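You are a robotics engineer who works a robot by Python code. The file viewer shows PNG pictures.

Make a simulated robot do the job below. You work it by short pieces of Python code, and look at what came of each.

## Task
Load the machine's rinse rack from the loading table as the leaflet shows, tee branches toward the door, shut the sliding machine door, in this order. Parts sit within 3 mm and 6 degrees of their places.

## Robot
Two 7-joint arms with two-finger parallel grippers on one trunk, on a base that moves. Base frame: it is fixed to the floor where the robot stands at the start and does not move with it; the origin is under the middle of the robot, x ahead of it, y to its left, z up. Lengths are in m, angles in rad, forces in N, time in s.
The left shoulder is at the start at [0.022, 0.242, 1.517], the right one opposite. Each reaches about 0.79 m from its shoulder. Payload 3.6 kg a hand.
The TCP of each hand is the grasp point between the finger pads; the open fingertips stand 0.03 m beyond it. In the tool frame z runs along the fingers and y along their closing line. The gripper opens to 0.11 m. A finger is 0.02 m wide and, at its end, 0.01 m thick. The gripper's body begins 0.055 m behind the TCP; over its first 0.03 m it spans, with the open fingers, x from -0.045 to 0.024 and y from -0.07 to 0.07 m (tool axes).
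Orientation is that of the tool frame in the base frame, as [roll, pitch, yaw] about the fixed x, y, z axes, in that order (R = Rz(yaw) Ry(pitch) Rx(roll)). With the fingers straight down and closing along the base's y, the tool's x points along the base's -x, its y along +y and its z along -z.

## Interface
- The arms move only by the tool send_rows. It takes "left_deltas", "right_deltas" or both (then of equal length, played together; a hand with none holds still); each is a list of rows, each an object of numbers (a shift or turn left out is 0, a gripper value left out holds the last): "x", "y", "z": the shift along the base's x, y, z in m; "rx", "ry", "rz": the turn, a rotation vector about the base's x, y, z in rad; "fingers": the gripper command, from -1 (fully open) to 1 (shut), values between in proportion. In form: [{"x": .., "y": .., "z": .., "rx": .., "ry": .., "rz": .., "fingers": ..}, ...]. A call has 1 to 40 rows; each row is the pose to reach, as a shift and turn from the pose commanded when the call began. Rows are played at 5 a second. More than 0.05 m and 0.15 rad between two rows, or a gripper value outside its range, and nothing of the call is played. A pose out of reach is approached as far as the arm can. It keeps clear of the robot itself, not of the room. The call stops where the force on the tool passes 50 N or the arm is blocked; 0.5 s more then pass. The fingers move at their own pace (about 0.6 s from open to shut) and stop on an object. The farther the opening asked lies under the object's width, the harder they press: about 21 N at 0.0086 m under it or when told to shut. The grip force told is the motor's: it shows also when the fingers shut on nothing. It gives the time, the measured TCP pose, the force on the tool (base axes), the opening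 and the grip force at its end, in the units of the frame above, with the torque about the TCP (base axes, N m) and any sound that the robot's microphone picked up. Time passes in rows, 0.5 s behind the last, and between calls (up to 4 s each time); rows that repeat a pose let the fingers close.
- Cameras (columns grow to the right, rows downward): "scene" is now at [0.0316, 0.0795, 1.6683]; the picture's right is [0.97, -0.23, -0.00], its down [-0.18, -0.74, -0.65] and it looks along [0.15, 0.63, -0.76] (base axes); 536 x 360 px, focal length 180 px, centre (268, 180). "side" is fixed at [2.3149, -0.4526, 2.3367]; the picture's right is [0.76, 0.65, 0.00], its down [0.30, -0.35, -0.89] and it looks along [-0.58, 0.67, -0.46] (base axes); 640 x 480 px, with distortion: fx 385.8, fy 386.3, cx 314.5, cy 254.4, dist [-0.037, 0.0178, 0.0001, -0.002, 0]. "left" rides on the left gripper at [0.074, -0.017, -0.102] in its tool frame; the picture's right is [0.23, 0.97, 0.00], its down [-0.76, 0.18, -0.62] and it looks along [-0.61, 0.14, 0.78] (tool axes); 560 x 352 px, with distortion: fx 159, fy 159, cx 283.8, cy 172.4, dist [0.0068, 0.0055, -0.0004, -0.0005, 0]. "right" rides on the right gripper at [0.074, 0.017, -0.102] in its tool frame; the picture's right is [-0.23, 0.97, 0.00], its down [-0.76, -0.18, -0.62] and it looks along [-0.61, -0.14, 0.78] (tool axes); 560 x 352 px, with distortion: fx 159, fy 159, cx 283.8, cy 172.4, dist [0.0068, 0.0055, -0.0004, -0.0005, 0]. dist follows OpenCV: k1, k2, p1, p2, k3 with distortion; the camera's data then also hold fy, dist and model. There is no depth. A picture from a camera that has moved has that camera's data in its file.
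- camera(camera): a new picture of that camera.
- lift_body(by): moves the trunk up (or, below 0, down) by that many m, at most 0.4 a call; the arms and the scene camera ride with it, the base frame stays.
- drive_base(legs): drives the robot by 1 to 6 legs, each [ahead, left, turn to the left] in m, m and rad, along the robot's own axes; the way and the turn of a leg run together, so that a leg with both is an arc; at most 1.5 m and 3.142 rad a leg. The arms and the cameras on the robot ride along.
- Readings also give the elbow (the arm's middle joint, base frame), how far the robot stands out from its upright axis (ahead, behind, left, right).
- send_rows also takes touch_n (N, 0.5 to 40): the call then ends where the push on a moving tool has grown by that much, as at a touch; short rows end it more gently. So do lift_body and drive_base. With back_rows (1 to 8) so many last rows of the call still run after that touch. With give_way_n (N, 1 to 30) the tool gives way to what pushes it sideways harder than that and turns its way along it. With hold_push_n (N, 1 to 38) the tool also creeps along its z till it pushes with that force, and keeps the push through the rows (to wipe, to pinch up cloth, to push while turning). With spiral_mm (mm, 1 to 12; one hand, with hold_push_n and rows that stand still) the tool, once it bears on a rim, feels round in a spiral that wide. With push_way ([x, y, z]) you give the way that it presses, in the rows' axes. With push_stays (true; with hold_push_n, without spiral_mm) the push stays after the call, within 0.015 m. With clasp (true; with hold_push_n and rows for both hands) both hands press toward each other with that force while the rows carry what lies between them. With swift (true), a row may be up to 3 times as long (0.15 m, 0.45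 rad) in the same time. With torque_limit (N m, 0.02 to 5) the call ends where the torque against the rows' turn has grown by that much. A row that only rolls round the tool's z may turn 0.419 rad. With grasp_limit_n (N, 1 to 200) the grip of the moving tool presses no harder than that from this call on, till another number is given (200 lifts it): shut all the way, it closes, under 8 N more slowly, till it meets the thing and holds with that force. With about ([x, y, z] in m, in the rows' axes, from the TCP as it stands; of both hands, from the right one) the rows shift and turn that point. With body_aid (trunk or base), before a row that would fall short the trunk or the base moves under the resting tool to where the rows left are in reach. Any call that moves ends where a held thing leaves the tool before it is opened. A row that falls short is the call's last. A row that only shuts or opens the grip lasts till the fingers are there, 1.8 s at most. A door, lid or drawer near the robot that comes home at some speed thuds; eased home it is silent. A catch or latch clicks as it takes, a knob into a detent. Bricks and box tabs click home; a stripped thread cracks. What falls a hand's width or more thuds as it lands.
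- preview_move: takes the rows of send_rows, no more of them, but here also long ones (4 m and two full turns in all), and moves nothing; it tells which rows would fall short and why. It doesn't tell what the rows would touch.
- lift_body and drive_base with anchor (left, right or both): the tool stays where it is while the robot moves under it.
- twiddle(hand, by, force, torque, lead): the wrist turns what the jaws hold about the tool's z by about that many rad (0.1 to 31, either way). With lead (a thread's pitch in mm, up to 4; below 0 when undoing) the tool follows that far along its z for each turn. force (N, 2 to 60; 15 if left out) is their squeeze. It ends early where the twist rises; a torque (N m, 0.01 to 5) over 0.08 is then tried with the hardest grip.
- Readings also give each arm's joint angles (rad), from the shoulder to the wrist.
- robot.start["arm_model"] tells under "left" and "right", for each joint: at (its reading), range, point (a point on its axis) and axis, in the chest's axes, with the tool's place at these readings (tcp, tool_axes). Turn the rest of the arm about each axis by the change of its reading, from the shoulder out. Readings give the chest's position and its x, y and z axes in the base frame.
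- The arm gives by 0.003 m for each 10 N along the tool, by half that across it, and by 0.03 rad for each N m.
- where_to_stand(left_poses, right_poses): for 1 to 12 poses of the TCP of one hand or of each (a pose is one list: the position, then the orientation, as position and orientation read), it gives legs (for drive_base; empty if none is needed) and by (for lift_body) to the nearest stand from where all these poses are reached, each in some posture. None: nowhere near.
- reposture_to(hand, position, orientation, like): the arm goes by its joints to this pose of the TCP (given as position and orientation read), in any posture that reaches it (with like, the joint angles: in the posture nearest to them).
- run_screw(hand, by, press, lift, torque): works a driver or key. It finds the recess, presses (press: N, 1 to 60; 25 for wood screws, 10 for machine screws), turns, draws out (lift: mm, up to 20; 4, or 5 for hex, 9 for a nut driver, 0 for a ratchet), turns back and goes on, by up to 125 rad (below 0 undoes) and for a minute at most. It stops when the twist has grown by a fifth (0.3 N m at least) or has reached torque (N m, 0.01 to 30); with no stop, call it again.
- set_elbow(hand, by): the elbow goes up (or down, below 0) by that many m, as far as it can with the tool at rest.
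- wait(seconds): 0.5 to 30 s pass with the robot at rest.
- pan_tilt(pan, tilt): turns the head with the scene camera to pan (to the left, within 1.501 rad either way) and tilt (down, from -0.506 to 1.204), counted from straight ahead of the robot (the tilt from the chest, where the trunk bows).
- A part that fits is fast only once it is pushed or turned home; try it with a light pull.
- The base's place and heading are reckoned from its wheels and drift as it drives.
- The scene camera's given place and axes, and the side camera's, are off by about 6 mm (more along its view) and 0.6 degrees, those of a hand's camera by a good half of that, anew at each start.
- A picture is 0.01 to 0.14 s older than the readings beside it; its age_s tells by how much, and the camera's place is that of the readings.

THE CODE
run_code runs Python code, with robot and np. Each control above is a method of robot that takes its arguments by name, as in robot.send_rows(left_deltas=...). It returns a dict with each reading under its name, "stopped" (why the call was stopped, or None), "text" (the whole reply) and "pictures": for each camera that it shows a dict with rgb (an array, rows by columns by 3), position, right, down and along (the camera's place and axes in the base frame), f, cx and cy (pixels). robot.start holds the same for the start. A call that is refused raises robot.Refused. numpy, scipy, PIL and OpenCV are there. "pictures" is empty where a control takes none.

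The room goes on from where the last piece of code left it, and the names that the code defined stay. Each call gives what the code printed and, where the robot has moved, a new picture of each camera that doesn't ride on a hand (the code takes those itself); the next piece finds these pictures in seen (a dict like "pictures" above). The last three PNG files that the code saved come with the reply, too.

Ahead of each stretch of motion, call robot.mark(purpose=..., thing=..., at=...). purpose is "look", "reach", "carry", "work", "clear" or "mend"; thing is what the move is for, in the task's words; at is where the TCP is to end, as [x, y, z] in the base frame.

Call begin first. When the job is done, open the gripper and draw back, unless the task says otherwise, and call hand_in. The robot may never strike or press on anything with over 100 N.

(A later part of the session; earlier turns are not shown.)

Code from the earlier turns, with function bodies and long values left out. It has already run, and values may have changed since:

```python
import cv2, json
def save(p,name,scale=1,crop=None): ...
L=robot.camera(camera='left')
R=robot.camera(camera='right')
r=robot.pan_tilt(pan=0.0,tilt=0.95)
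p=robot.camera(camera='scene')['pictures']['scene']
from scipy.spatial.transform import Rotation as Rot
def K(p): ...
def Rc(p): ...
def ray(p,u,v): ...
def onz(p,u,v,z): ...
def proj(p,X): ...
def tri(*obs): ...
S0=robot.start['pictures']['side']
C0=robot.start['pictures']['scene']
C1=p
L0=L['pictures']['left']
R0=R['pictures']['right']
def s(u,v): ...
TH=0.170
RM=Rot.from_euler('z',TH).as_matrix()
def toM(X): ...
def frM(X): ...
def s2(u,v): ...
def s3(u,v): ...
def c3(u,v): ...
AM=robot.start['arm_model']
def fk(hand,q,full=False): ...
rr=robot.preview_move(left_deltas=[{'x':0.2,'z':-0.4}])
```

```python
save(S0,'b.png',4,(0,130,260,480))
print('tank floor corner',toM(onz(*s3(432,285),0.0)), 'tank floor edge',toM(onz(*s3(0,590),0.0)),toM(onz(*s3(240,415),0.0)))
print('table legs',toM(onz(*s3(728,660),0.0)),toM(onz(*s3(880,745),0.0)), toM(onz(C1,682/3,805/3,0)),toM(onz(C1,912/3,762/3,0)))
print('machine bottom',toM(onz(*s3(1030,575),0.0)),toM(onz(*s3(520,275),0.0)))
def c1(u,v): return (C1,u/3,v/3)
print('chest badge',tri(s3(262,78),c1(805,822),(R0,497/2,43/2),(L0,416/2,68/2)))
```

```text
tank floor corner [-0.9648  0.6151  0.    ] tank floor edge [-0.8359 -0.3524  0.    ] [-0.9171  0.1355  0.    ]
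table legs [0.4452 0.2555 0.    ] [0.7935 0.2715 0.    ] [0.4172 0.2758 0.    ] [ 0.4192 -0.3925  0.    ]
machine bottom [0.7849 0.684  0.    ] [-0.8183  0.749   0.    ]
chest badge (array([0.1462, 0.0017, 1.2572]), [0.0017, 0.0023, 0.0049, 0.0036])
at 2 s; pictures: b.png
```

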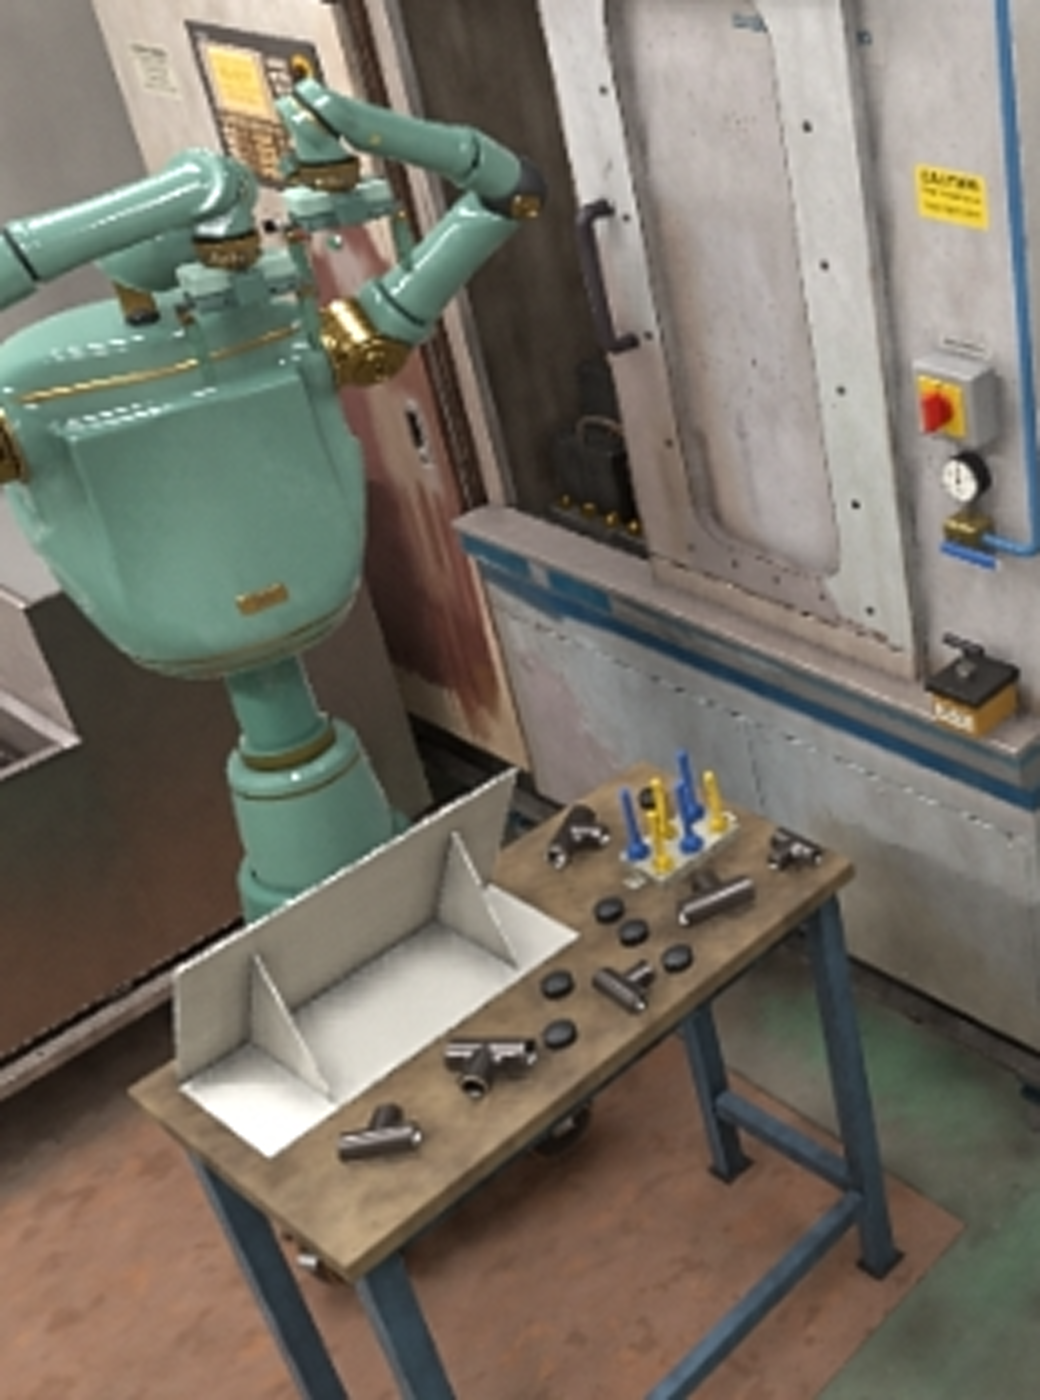

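```python
save(R0,'a.png',8,(200,0,380,130)); save(L0,'c.png',8,(170,0,340,110))
def s4(u,v): return (S0,u/4,130+v/4)
print('wheels',onz(*s4(560,1140),0.05),onz(*s4(315,1262),0.05))
print('bench legs',[toM(onz(*c1(*q),0)) for q in [(465,447),(715,420),(752,420),(1093,378),(1155,390),(1307,565),(1325,592)]])
print('bench corners',[toM(onz(*c1(*q),0.855)) for q in [(338,290),(700,262),(1225,183),(1248,210),(1608,450)]])
print('leaflet bottom',toM(onz(*c1(748,660),0.86)),toM(onz(*c1(1002,618),0.86)), 'base far', toM(onz(*s3(580,415),0.857)),toM(onz(*s3(272,637),0.857)))
```

```text
wheels [0.1366 0.1584 0.05  ] [ 0.0639 -0.23    0.05  ]
bench legs [array([1.9959, 1.1473, 0.    ]), array([1.9853, 0.0682, 0.    ]), array([ 1.9572, -0.0964,  0.    ]), array([ 1.9756, -1.7555,  0.    ]), array([ 1.8429, -2.0027,  0.    ]), array([ 0.8386, -2.0171, -0.    ]), array([ 0.7258, -1.9997,  0.    ])]
bench corners [array([1.709 , 1.0115, 0.855 ]), array([1.6927, 0.019 , 0.855 ]), array([ 1.9265, -1.8269,  0.855 ]), array([ 1.725 , -1.7731,  0.855 ]), array([ 0.602 , -1.8092,  0.855 ])]
leaflet bottom [0.4386 0.0148 0.86  ] [ 0.4413 -0.4083  0.86  ] base far [0.6206 0.0205 0.857 ] [ 0.621  -0.3985  0.857 ]
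at 2 s; pictures: a.png, c.png
```

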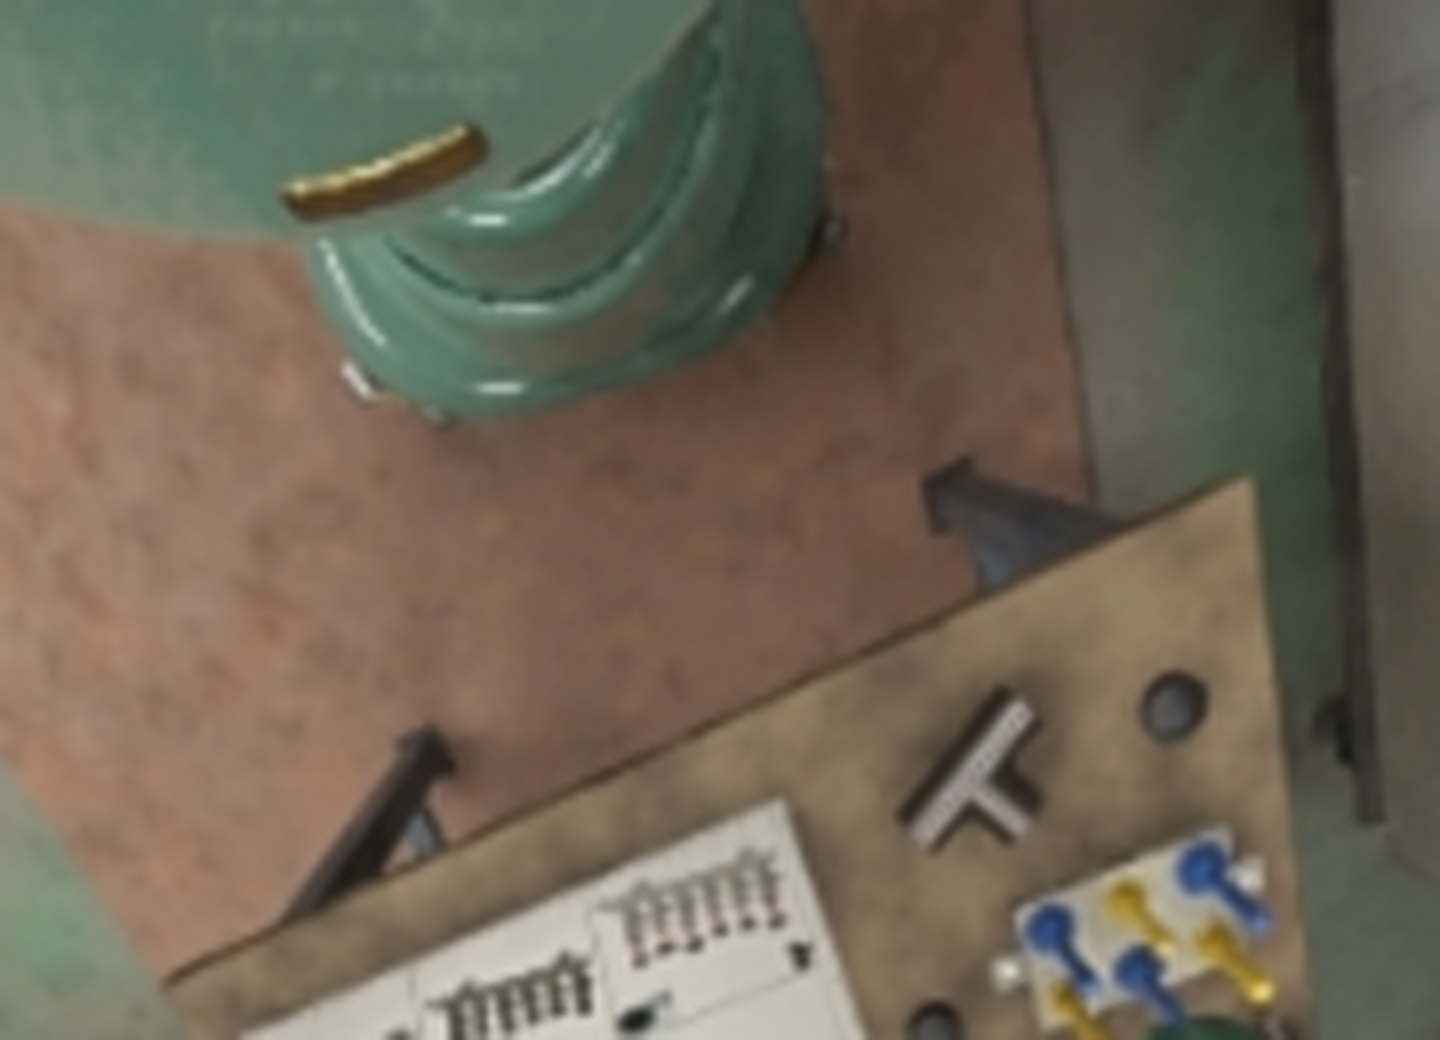

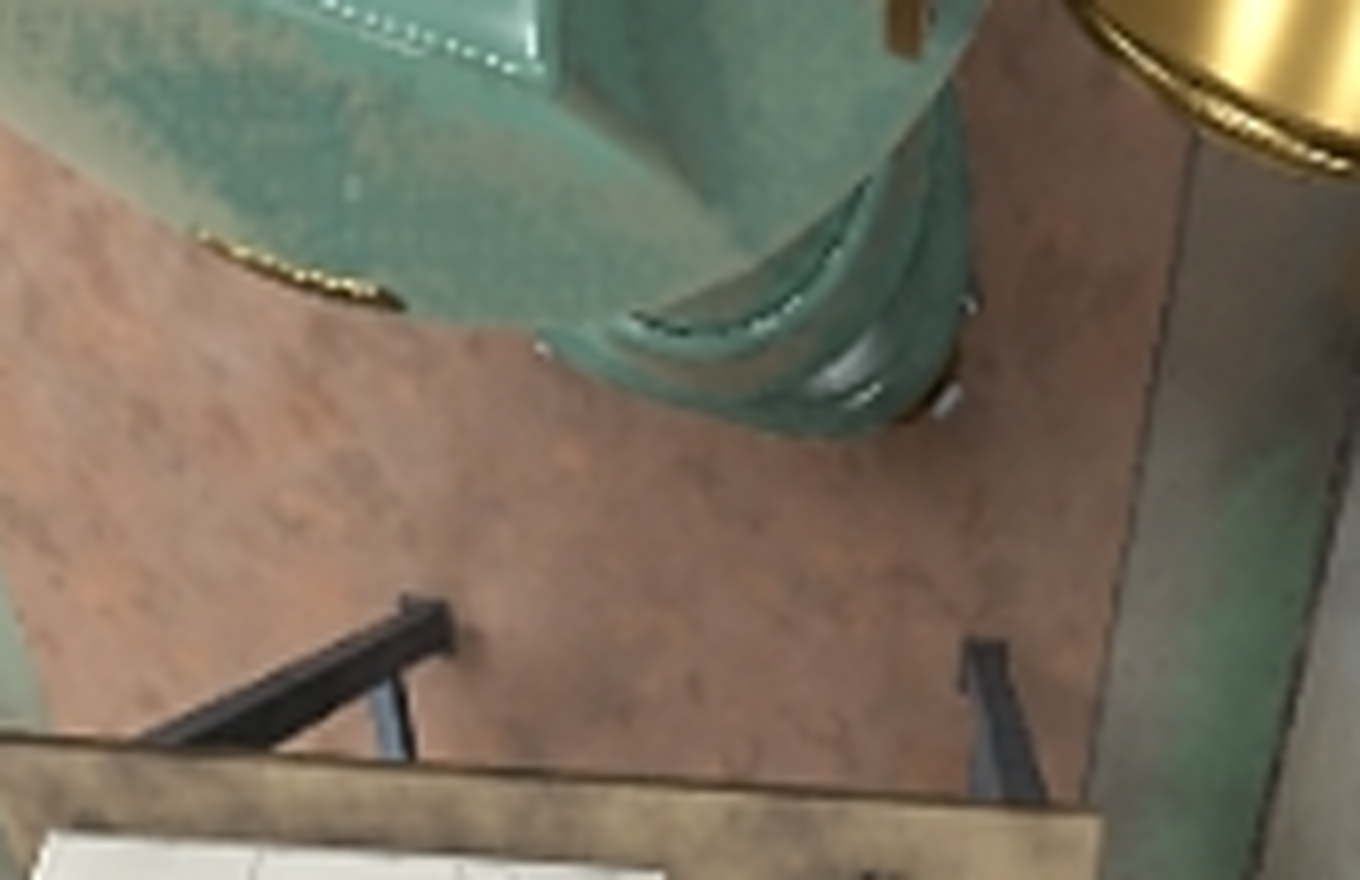

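```python
from scipy.spatial.transform import Slerp
from scipy.interpolate import PchipInterpolator
ST=dict(r)
def upd(x):
    global ST
    if 'left_position' in x: ST=dict(x)
    return x
def pose(h,st=None):
    st=st or ST
    return np.array(st[h+'_position'],float),Rot.from_euler('xyz',st[h+'_orientation']).as_matrix()
def chest(st=None):
    st=st or ST
    return np.array(st['chest position'],float),Rot.from_matrix(np.array(st['chest axes'],float).T).as_matrix()
def Q(h,st=None): return np.array((st or ST)[h+'_joint angles'],float)
def rz(a): return Rot.from_euler('z',a).as_matrix()
RD=np.diag([-1.,1,-1])
def down(yaw): return rz(yaw)@RD
LIM=np.array(AM['left']['range'])
def ik(h,P,Rr,q0,iters=60,bias=None):
    q=np.array(q0,float)
    for it in range(iters):
        p_,R_,pts,axs=fk(h,q,True)
        e=np.r_[P-p_,0.3*Rot.from_matrix(Rr@R_.T).as_rotvec()]
        if np.linalg.norm(e)<2e-4 and (bias is None or it>25): break
        J=np.vstack([np.cross(axs,p_-pts).T,0.3*axs.T])
        Ji=J.T@np.linalg.inv(J@J.T+1e-4*np.eye(6))
        dq=Ji@e
        if bias is not None and it<25: dq+=(np.eye(7)-Ji@J)@(0.3*(bias-q))
        n=np.abs(dq).max()
        if n>0.3: dq*=0.3/n
        q=np.clip(q+dq,LIM[:,0]+0.02,LIM[:,1]-0.02)
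    return q,np.linalg.norm(e)
def mkrows(P0,R0_,wps,step=0.04,astep=0.13,ease=True,minrows=2):
    """wps: list of (P,R[,finger]); smooth path through them; returns list of (P,R,f)"""
    Ps=np.array([P0]+[w[0] for w in wps]);Rs=Rot.from_matrix(np.array([R0_]+[w[1] for w in wps]))
    seg=[max(np.linalg.norm(Ps[i+1]-Ps[i])/step,(Rs[i+1]*Rs[i].inv()).magnitude()/astep,0.3) for i in range(len(wps))]
    t=np.r_[0,np.cumsum(seg)]
    fP=PchipInterpolator(t,Ps) if len(t)>2 else (lambda x:np.array([np.interp(x,t,Ps[:,k]) for k in range(3)]).T)
    fR=Slerp(t,Rs)
    n=max(minrows,int(np.ceil(t[-1]))+(1 if ease else 0))
    while True:
        w=np.ones(n)
        if ease and n>=3: w[0]=0.6;w[-1]=0.5
        tt=np.minimum(np.cumsum(w)/w.sum()*t[-1],t[-1])
        PP=fP(tt);RR=fR(tt)
        dP=np.linalg.norm(np.diff(np.vstack([P0,PP]),axis=0),axis=1).max()
        RA=Rot.concatenate([Rs[0],RR]);dR=(RA[1:]*RA[:-1].inv()).magnitude().max()
        if dP<=min(0.049,step*1.22) and dR<=min(0.148,astep*1.15): break
        n+=1
    out=[]
    for k in range(n):
        i=min(np.searchsorted(t,tt[k]-1e-9)-1,len(wps)-1);i=max(i,0)
        out.append((PP[k],RR[k].as_matrix(),wps[i][2] if len(wps[i])>2 else None))
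    return out
def todeltas(P0,R0_,rows):
    o=[]
    for P,Rr,f in rows:
        d=P-P0;rv=Rot.from_matrix(Rr@R0_.T).as_rotvec()
        x=dict(x=float(d[0]),y=float(d[1]),z=float(d[2]),rx=float(rv[0]),ry=float(rv[1]),rz=float(rv[2]))
        if f is not None: x['fingers']=float(f)
        o.append(x)
    return o
def fo(w): return float(np.clip(1-2*w/0.11,-1,1))
cP,cR=chest()
for h,sg in (('left',1),('right',-1)):
    P0,R0_=pose(h);q=Q(h)
    rows=mkrows(P0,R0_,[(np.array([0.34,sg*0.14,1.30]),down(0))])
    for P,Rr,f in rows:
        q,e=ik(h,cR.T@(P-cP),cR.T@Rr,q)
    print(h,len(rows),q,e,fk(h,q,True)[2][3])
    print(robot.preview_move(**{h+'_deltas':todeltas(P0,R0_,rows)})['text'])
```

```text
left 12 [ 1.5409  0.7056 -1.6295  2.1574 -2.2172  1.8371 -2.267 ] 1.748050285820445e-06 [ 0.2758  0.4217 -0.012 ]
left hand would fall short: row 6, 7, 8, 9, 10, 11, 12 (row 6: the arm would meet the other arm; short by 0.008 m and 0.0 rad; another posture of the arm reaches the last pose; with body_aid the robot looks for a place from which the rows are in reach)
right 12 [ 1.7979  0.6661 -1.9194  2.1582 -1.9934  1.5485 -2.1394] 1.45431171934936e-06 [ 0.2773 -0.4131  0.0466]
every row is in reach
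at 2 s; pictures: scene, side
```

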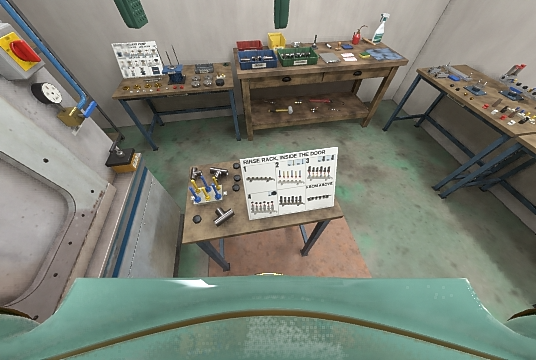

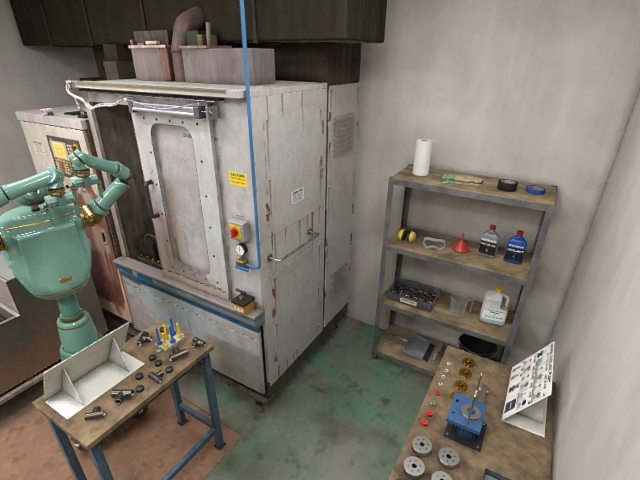

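```python
def show(x=None):
    x=x or ST
    if x.get('stopped'): print('STOPPED:',x['stopped'])
    for h in ('left','right'):
        print(h,'M',toM(x[h+'_position']),'rpy',np.array(x[h+'_orientation']),'F',x[h+'_ft_force'],'T',x[h+'_moment'],'open',x[h+'_opening'],x[h+'_grip_force'],'\n   q',x[h+'_joint angles'],'elbowM',toM(x[h+'_elbow']))
    b=x['robot x, y, heading'];print('base M',toM([b[0],b[1],0])[:2],round(b[2]-TH,4),'chest z',x['chest position'][2],'t',x['clock'],'out',x['stands out'])
    known=('clock','left_','right_','trunk','robot x','stands','chest','head')
    ex=[l for l in x['text'].split('\n') if not l.startswith(known)]
    if ex: print('NOTE',ex)
def pad(a,n): return a+[a[-1]]*(n-len(a))
def both(lw=None,rw=None,preview=False,**kw):
    mk={k:kw.pop(k) for k in ('step','astep','ease','minrows') if k in kw}
    d={};rows={}
    for h,w in (('left',lw),('right',rw)):
        if w is not None: rows[h]=mkrows(*pose(h),w,**mk)
    n=max(len(v) for v in rows.values())
    for h,w in (('left',lw),('right',rw)):
        if w is not None:
            m=dict(mk);m['minrows']=n
            d[h+'_deltas']=todeltas(*pose(h),pad(mkrows(*pose(h),w,**m),n))
    if preview: return robot.preview_move(**d)['text']
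    return upd(robot.send_rows(**d,**kw))
robot.mark(purpose="reach", thing="pegs on the loading table", at=[0.33,0.13,1.16])
upd(robot.lift_body(by=-0.15)); show()
lw=[(np.array([0.33,0.15,1.16]),down(0),fo(0.04))]; rw=[(np.array([0.33,-0.13,1.16]),down(0),fo(0.04))]
t=both(lw,rw,preview=True);print(t)
if t.startswith('every'): both(lw,rw); show()
```

```text
left M [0.2268 0.1736 1.5382] rpy [-3.139 -0.001 -3.141] F [0.5, 0.1, 0.2] T [0.0, -0.01, -0.01] open 0.1103 0.1 
   q [2.704, 0.824, -1.506, 1.913, -1.651, 2.73, -2.92] elbowM [0.2129 0.4199 1.5739]
right M [0.2835 0.0059 1.4963] rpy [-3.141 -0.002  3.141] F [-0.6, 0.2, -0.1] T [0.0, -0.02, -0.01] open 0.1099 0.0 
   q [2.473, 0.031, -1.517, 1.389, -1.496, 2.206, -2.447] elbowM [ 0.1922 -0.2572  1.6067]
base M [ 0.0015 -0.0036] -0.168 chest z 1.3705 t 4.3 out [0.338, 0.27, 0.516, 0.299]
every row is in reach
left M [0.3478 0.0899 1.1581] rpy [-3.139 -0.001 -3.141] F [-0.3, -0.5, 0.7] T [0.0, 0.0, 0.03] open 0.04 0.0 
   q [1.723, 0.738, -1.78, 2.255, -2.1, 1.695, -2.147] elbowM [0.3477 0.3762 1.3895]
right M [ 0.3036 -0.1838  1.1581] rpy [-3.141 -0.002  3.141] F [-0.1, -0.6, -0.4] T [-0.02, 0.01, 0.02] open 0.04 0.0 
   q [1.848, 0.641, -1.916, 2.224, -1.986, 1.545, -2.053] elbowM [ 0.2208 -0.4496  1.4237]
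base M [ 0.0015 -0.0036] -0.168 chest z 1.371 t 8.0 out [0.388, 0.27, 0.497, 0.476]
NOTE ["left joints allow a turn about the tool's z of: [0.873, -5.76]", "right joints allow a turn about the tool's z of: [5.585, -1.047]"]
at 8 s; pictures: scene, side
```

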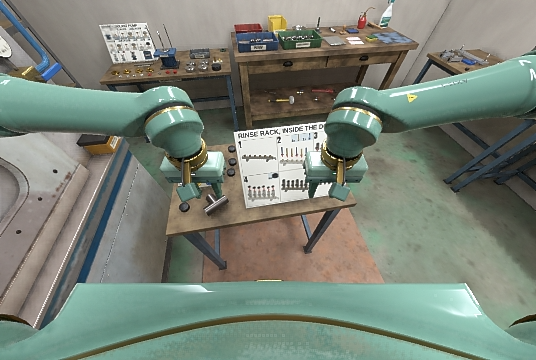

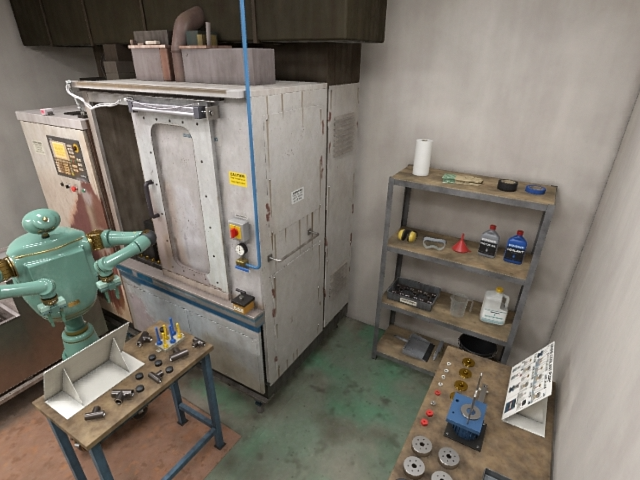

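```python
PIC=[]
def cam(c):
    x=robot.camera(camera=c);p=dict(x['pictures'][c]);p['name']=c;p['st']=dict(ST);PIC.append(p);return p
L1=cam('left');R1=cam('right');C2=cam('scene')
def flip(p,name,scale=2,crop=None):
    im=p['rgb']
    if crop: im=im[crop[1]:crop[3],crop[0]:crop[2]]
    save(im[::-1,::-1],name,scale)
save(L1,'a.png',2.5);save(R1,'b.png',2.5)
flip(R1,'c.png',5,(150,20,440,260))
```

```text
at 8 s; pictures: a.png, b.png, c.png
```

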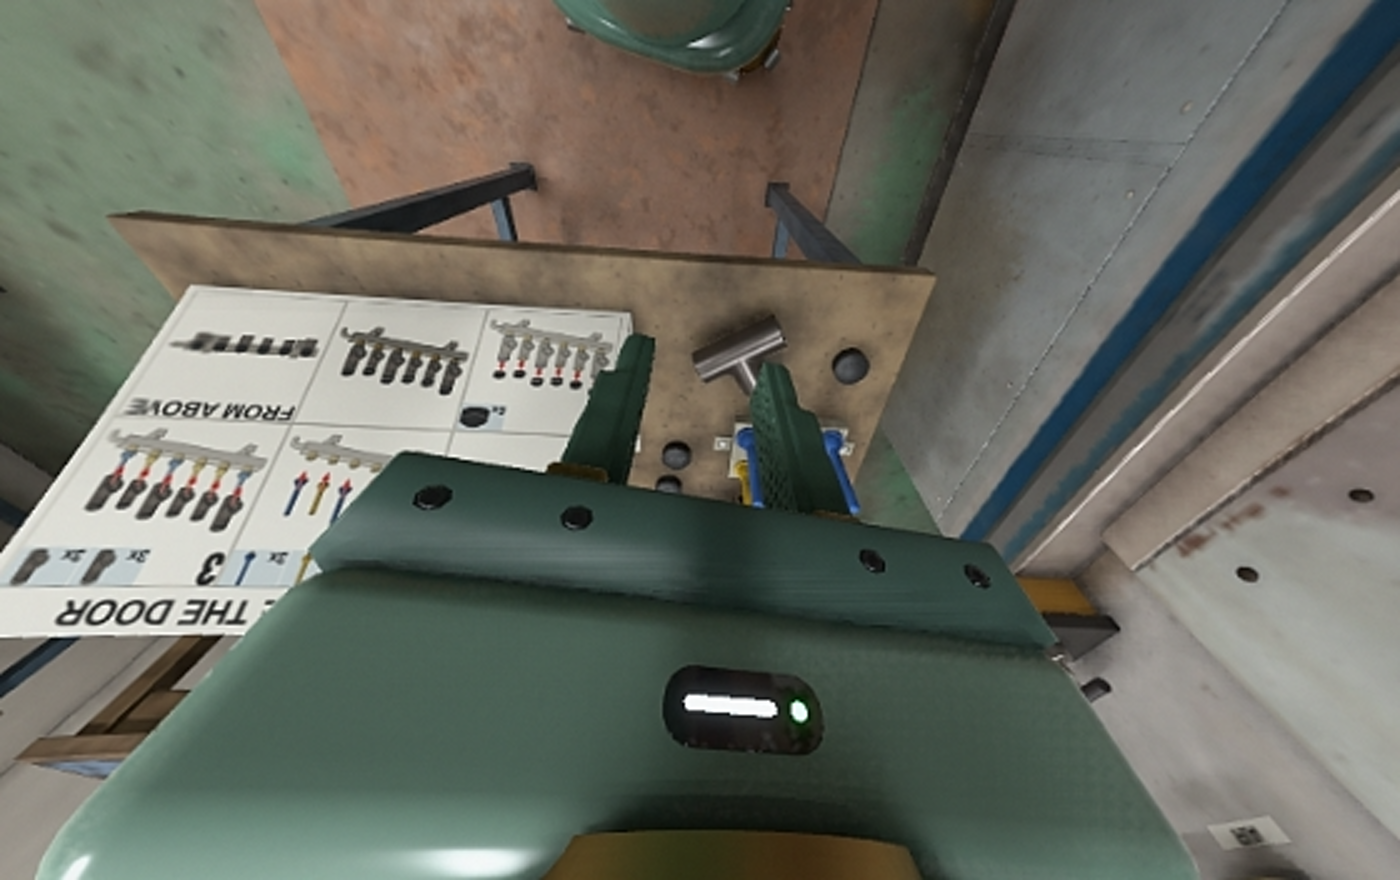

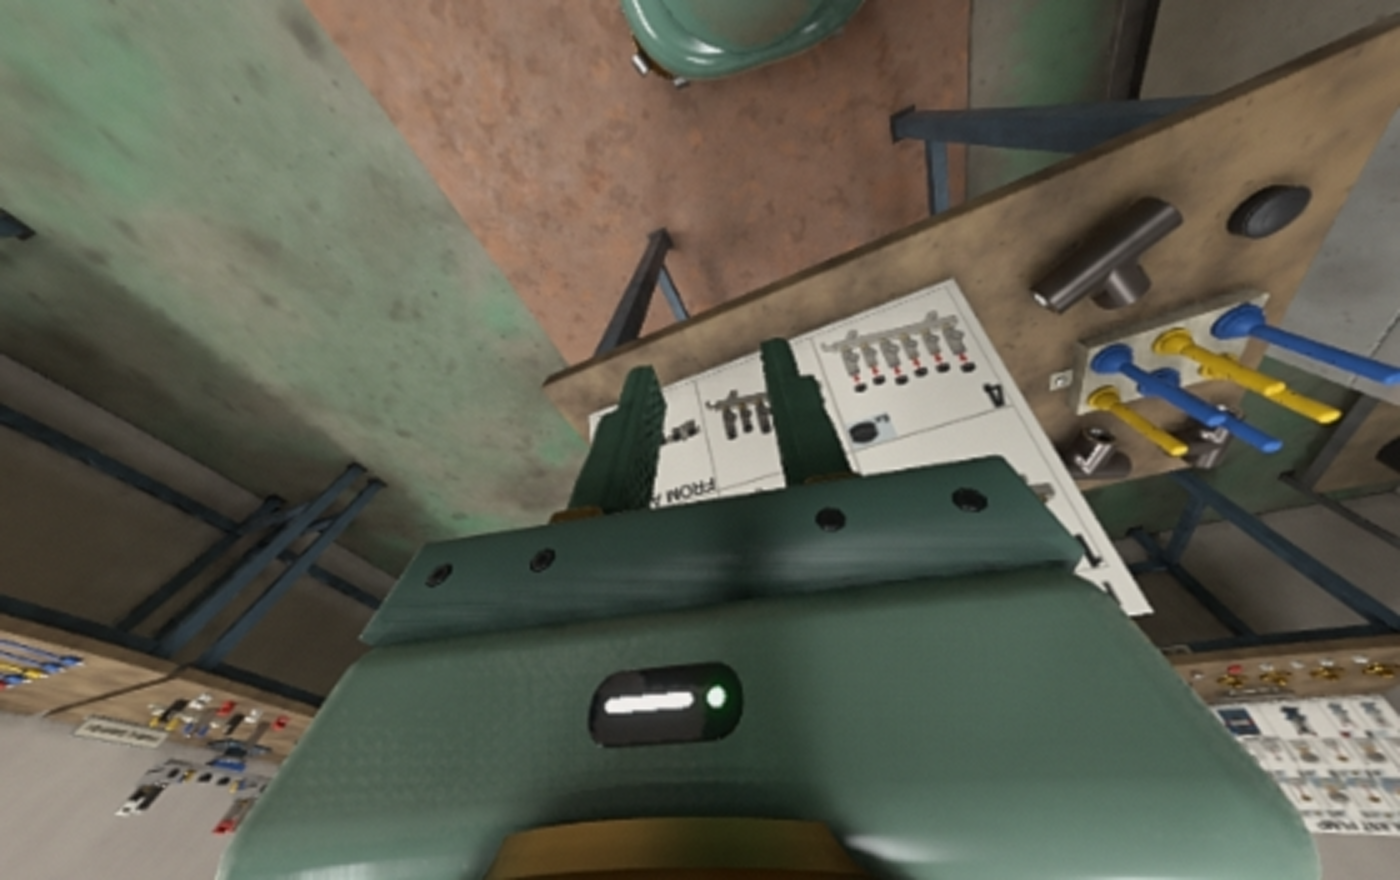

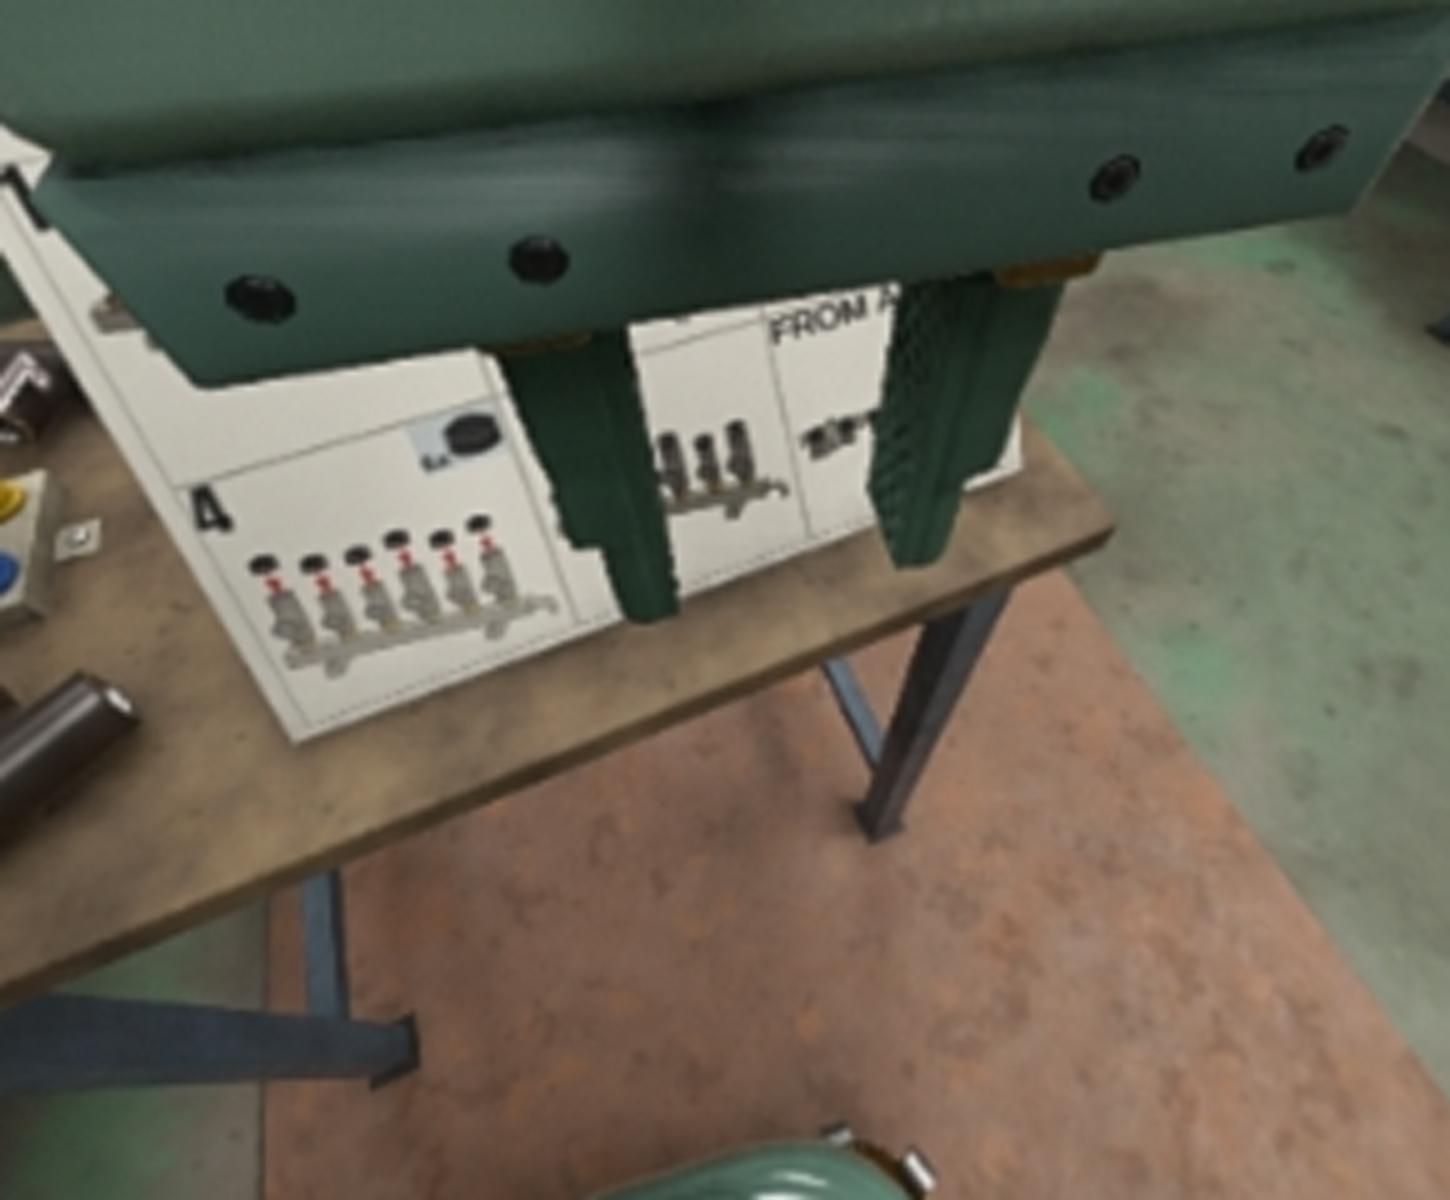

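```python
def warp(p,O,ex,ey,W,H,ppm):
    uu,vv=np.meshgrid(np.arange(int(W*ppm)),np.arange(int(H*ppm)))
    X=np.array(O)+uu[...,None]/ppm*np.array(ex)+vv[...,None]/ppm*np.array(ey)
    c=(X.reshape(-1,3)-np.array(p['position']))@Rc(p).T
    x=c[:,0]/c[:,2];y=c[:,1]/c[:,2]
    if 'dist' in p:
        k1,k2,p1,p2,k3=p['dist'];r2=x*x+y*y;g=1+k1*r2+k2*r2*r2
        x,y=x*g+2*p1*x*y+p2*(r2+2*x*x),y*g+p1*(r2+2*y*y)+2*p2*x*y
    mu=(p['f']*x+p['cx']).reshape(uu.shape).astype(np.float32);mv=(p.get('fy',p['f'])*y+p['cy']).reshape(uu.shape).astype(np.float32)
    return cv2.remap(p['rgb'],mu,mv,cv2.INTER_CUBIC)
TL=frM([0.595,0.025,1.135]);BL=frM([0.435,0.025,0.855]);ey=(BL-TL)/np.linalg.norm(BL-TL);ex=frM([0,-1,0])
save(warp(L1,TL,ex,ey,0.45,0.33,3400),'a.png');save(warp(C2,TL,ex,ey,0.45,0.33,3000),'b.png');save(warp(C0,TL,ex,ey,0.45,0.33,3000),'c.png')
```

```text
at 8 s; pictures: a.png, b.png, c.png
```

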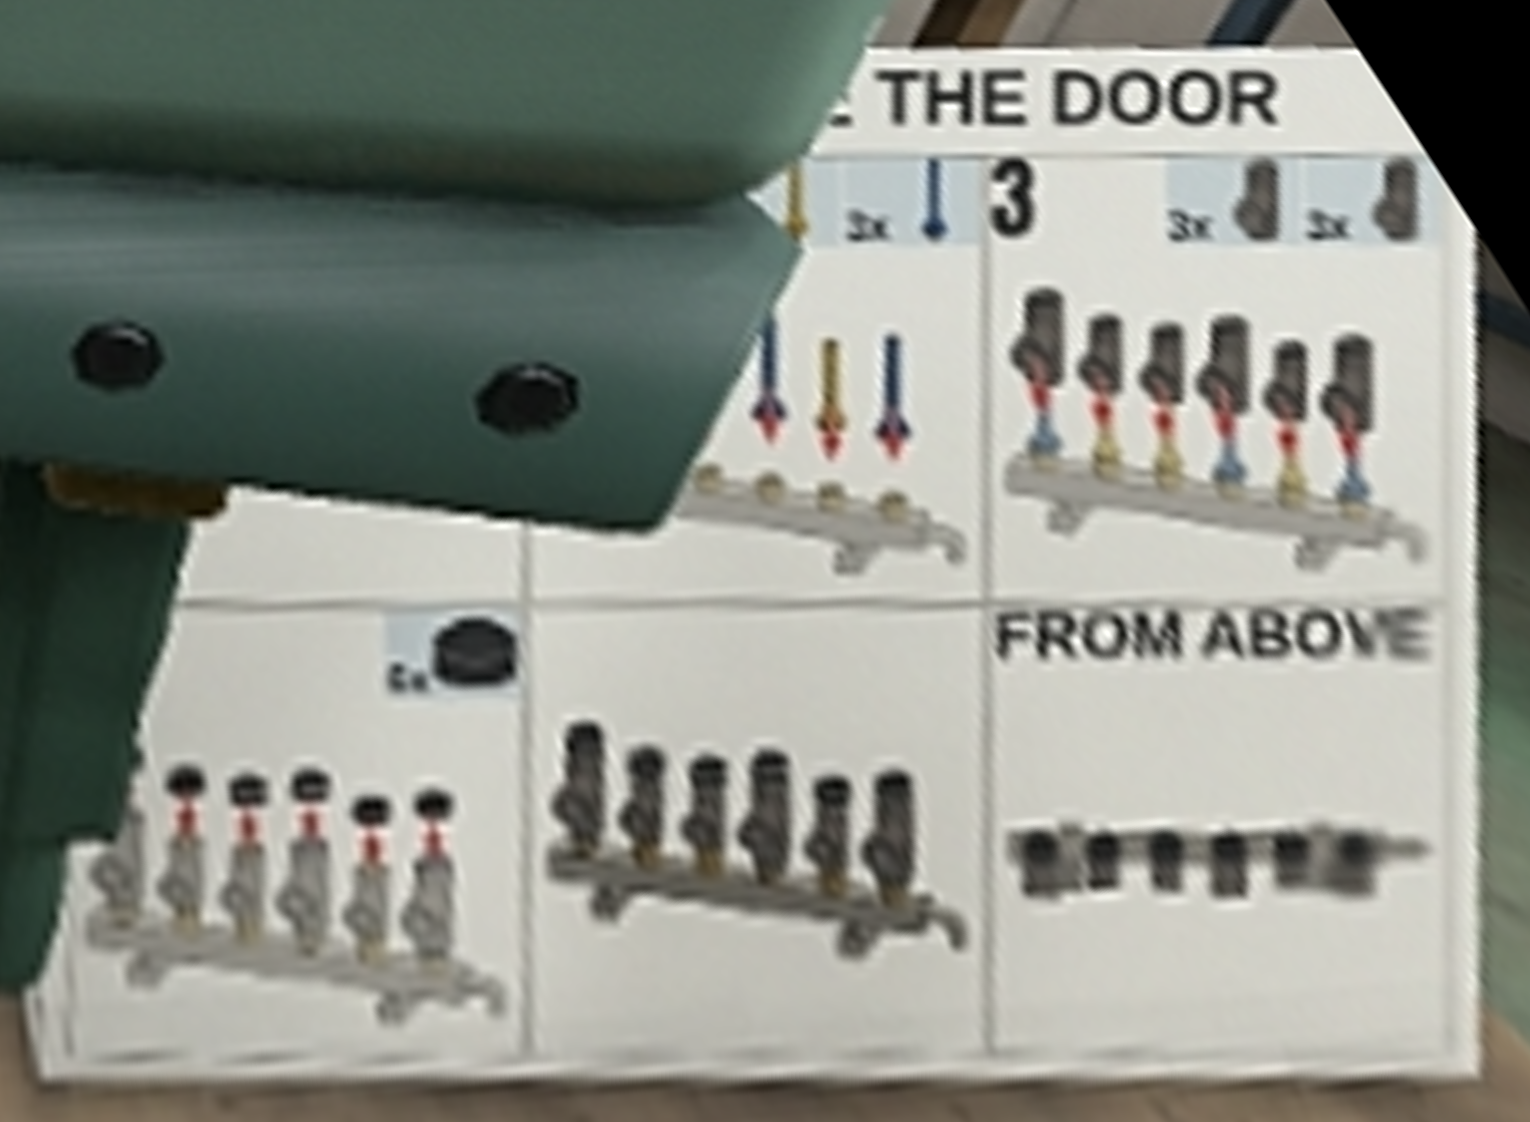

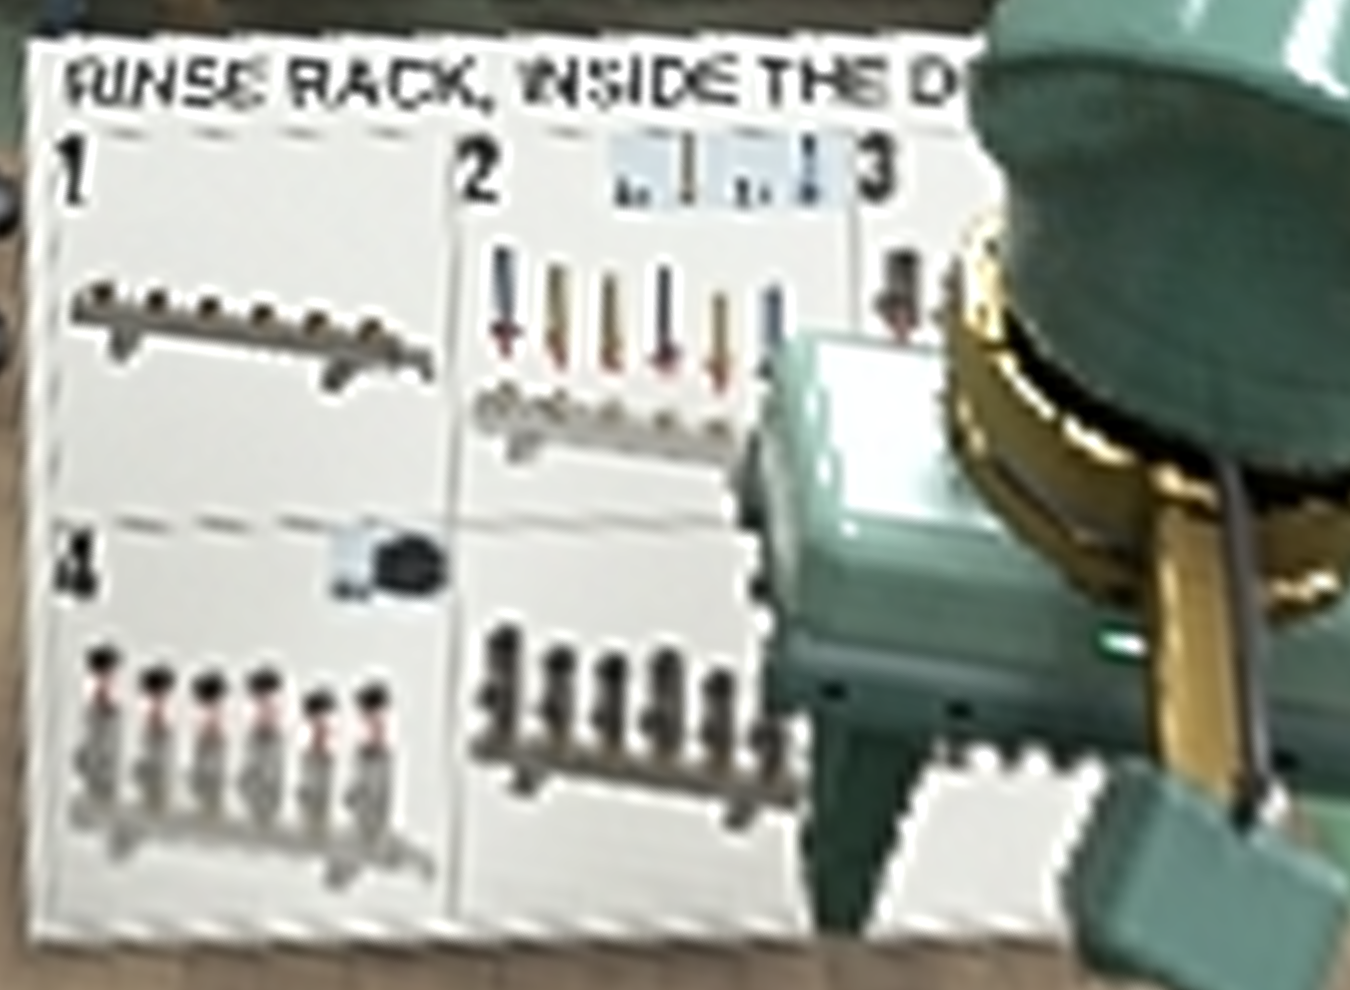

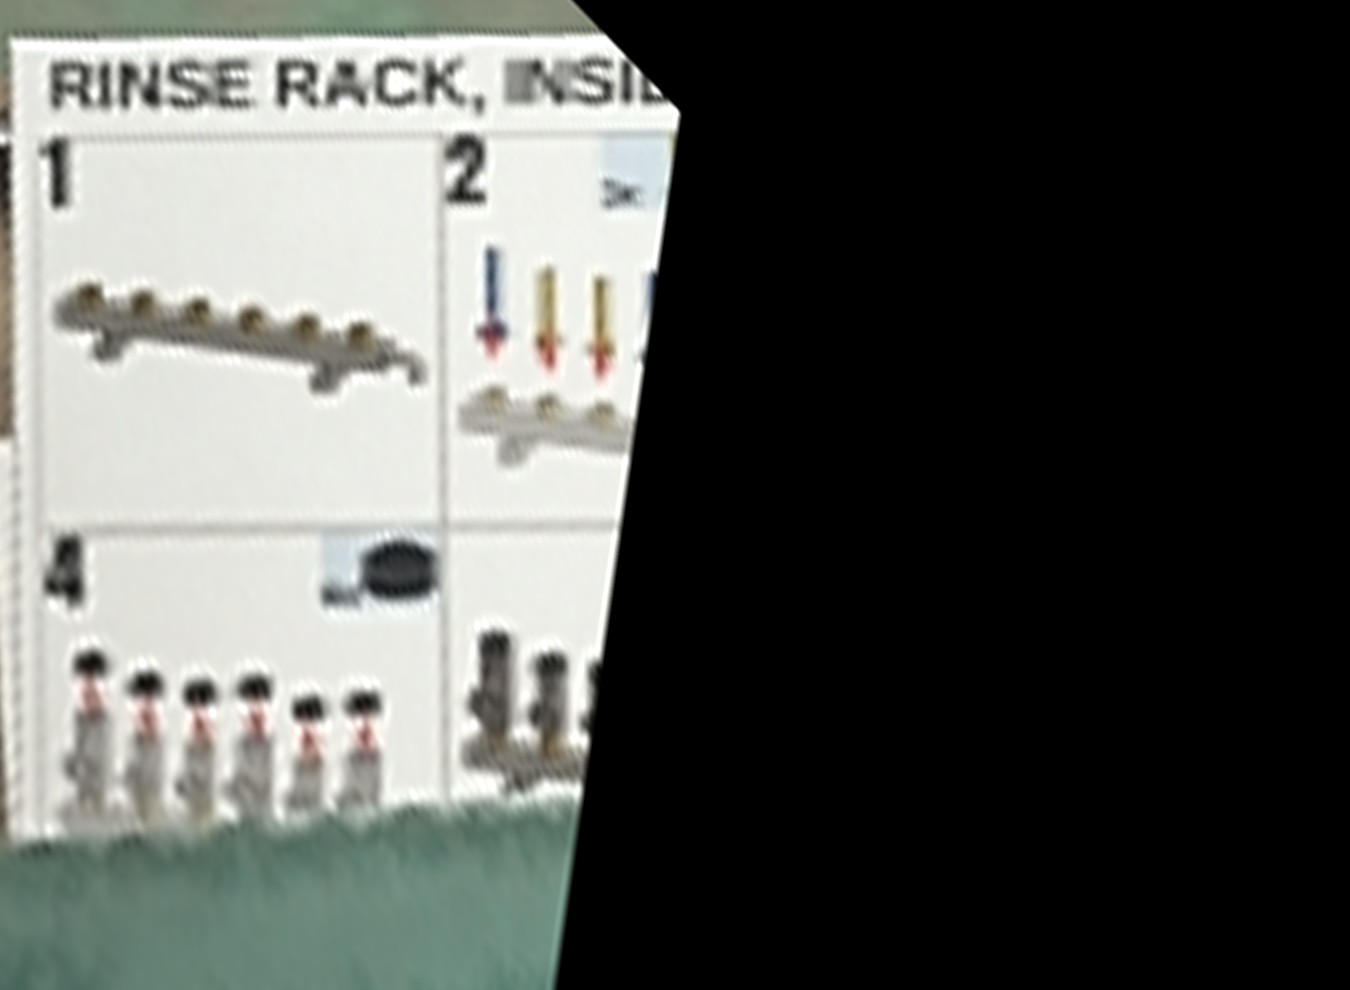

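```python
L0['st']=robot.start;R0['st']=robot.start;L0['name']='left';R0['name']='right'
def toolcam(p):
    P,Rr=pose(p['name'],p['st'])
    return Rr.T@(np.array(p['position'])-P), Rc(p)@Rr
for p in (L0,L1,R0,R1): print(p['name'],*toolcam(p))
def overlay(p,pts,crop,scale,lines=None,col=(255,0,0),gamma=1.0):
    im=p['rgb'][crop[1]:crop[3],crop[0]:crop[2]]
    if gamma!=1: im=(255*(im/255.)**gamma).astype(np.uint8)
    im=cv2.resize(np.ascontiguousarray(im),None,fx=scale,fy=scale,interpolation=cv2.INTER_CUBIC)
    f=lambda X:((proj(p,X)-np.array(crop[:2])+0.5)*scale-0.5)
    if pts is not None and len(pts):
        for q in f(pts): cv2.circle(im,(int(round(q[0])),int(round(q[1]))),3,col,-1)
    for l in lines or []:
        cv2.polylines(im,[np.round(f(l)*16).astype(np.int32)],False,col,1,cv2.LINE_AA,4)
    return im
def fingerlines(p):
    P,Rr=pose(p['name'],p['st']);o=p['st'][p['name']+'_opening']/2;ls=[]
    for s_ in (1,-1):
        ls.append(P+np.array([[0.01,s_*o,-0.04],[0.01,s_*o,0.03],[-0.01,s_*o,0.03],[-0.01,s_*o,-0.04]])@Rr.T)
        ls.append(P+np.array([[0.01,s_*o,0.03],[0.01,s_*(o+0.01),0.03],[0.01,s_*(o+0.01),0.0]])@Rr.T)
    return ls
save(np.vstack([overlay(L1,None,(180,110,400,225),7,fingerlines(L1),gamma=0.6),overlay(L0,None,(180,110,400,225),7,fingerlines(L0),gamma=0.6)]),'a.png')
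save(np.vstack([overlay(R1,None,(180,110,400,225),7,fingerlines(R1),gamma=0.6),overlay(R0,None,(180,110,400,225),7,fingerlines(R0),gamma=0.6)]),'b.png')
```

```text
left [ 0.0753 -0.0166 -0.1023] [[ 0.2273  0.9737 -0.0006]
 [-0.7613  0.1773 -0.6237]
 [-0.6073  0.1423  0.7816]]
left [ 0.0741 -0.0154 -0.1024] [[ 0.2265  0.9739 -0.0011]
 [-0.7614  0.1764 -0.6238]
 [-0.6075  0.1422  0.7815]]
right [ 0.0726  0.0157 -0.1002] [[-0.2269  0.9739 -0.0017]
 [-0.761  -0.1784 -0.6238]
 [-0.6078 -0.1402  0.7817]]
right [ 0.0728  0.0171 -0.1018] [[-0.2271  0.9738  0.0007]
 [-0.7625 -0.1773 -0.6223]
 [-0.606  -0.1419  0.7828]]
at 8 s; pictures: a.png, b.png
```

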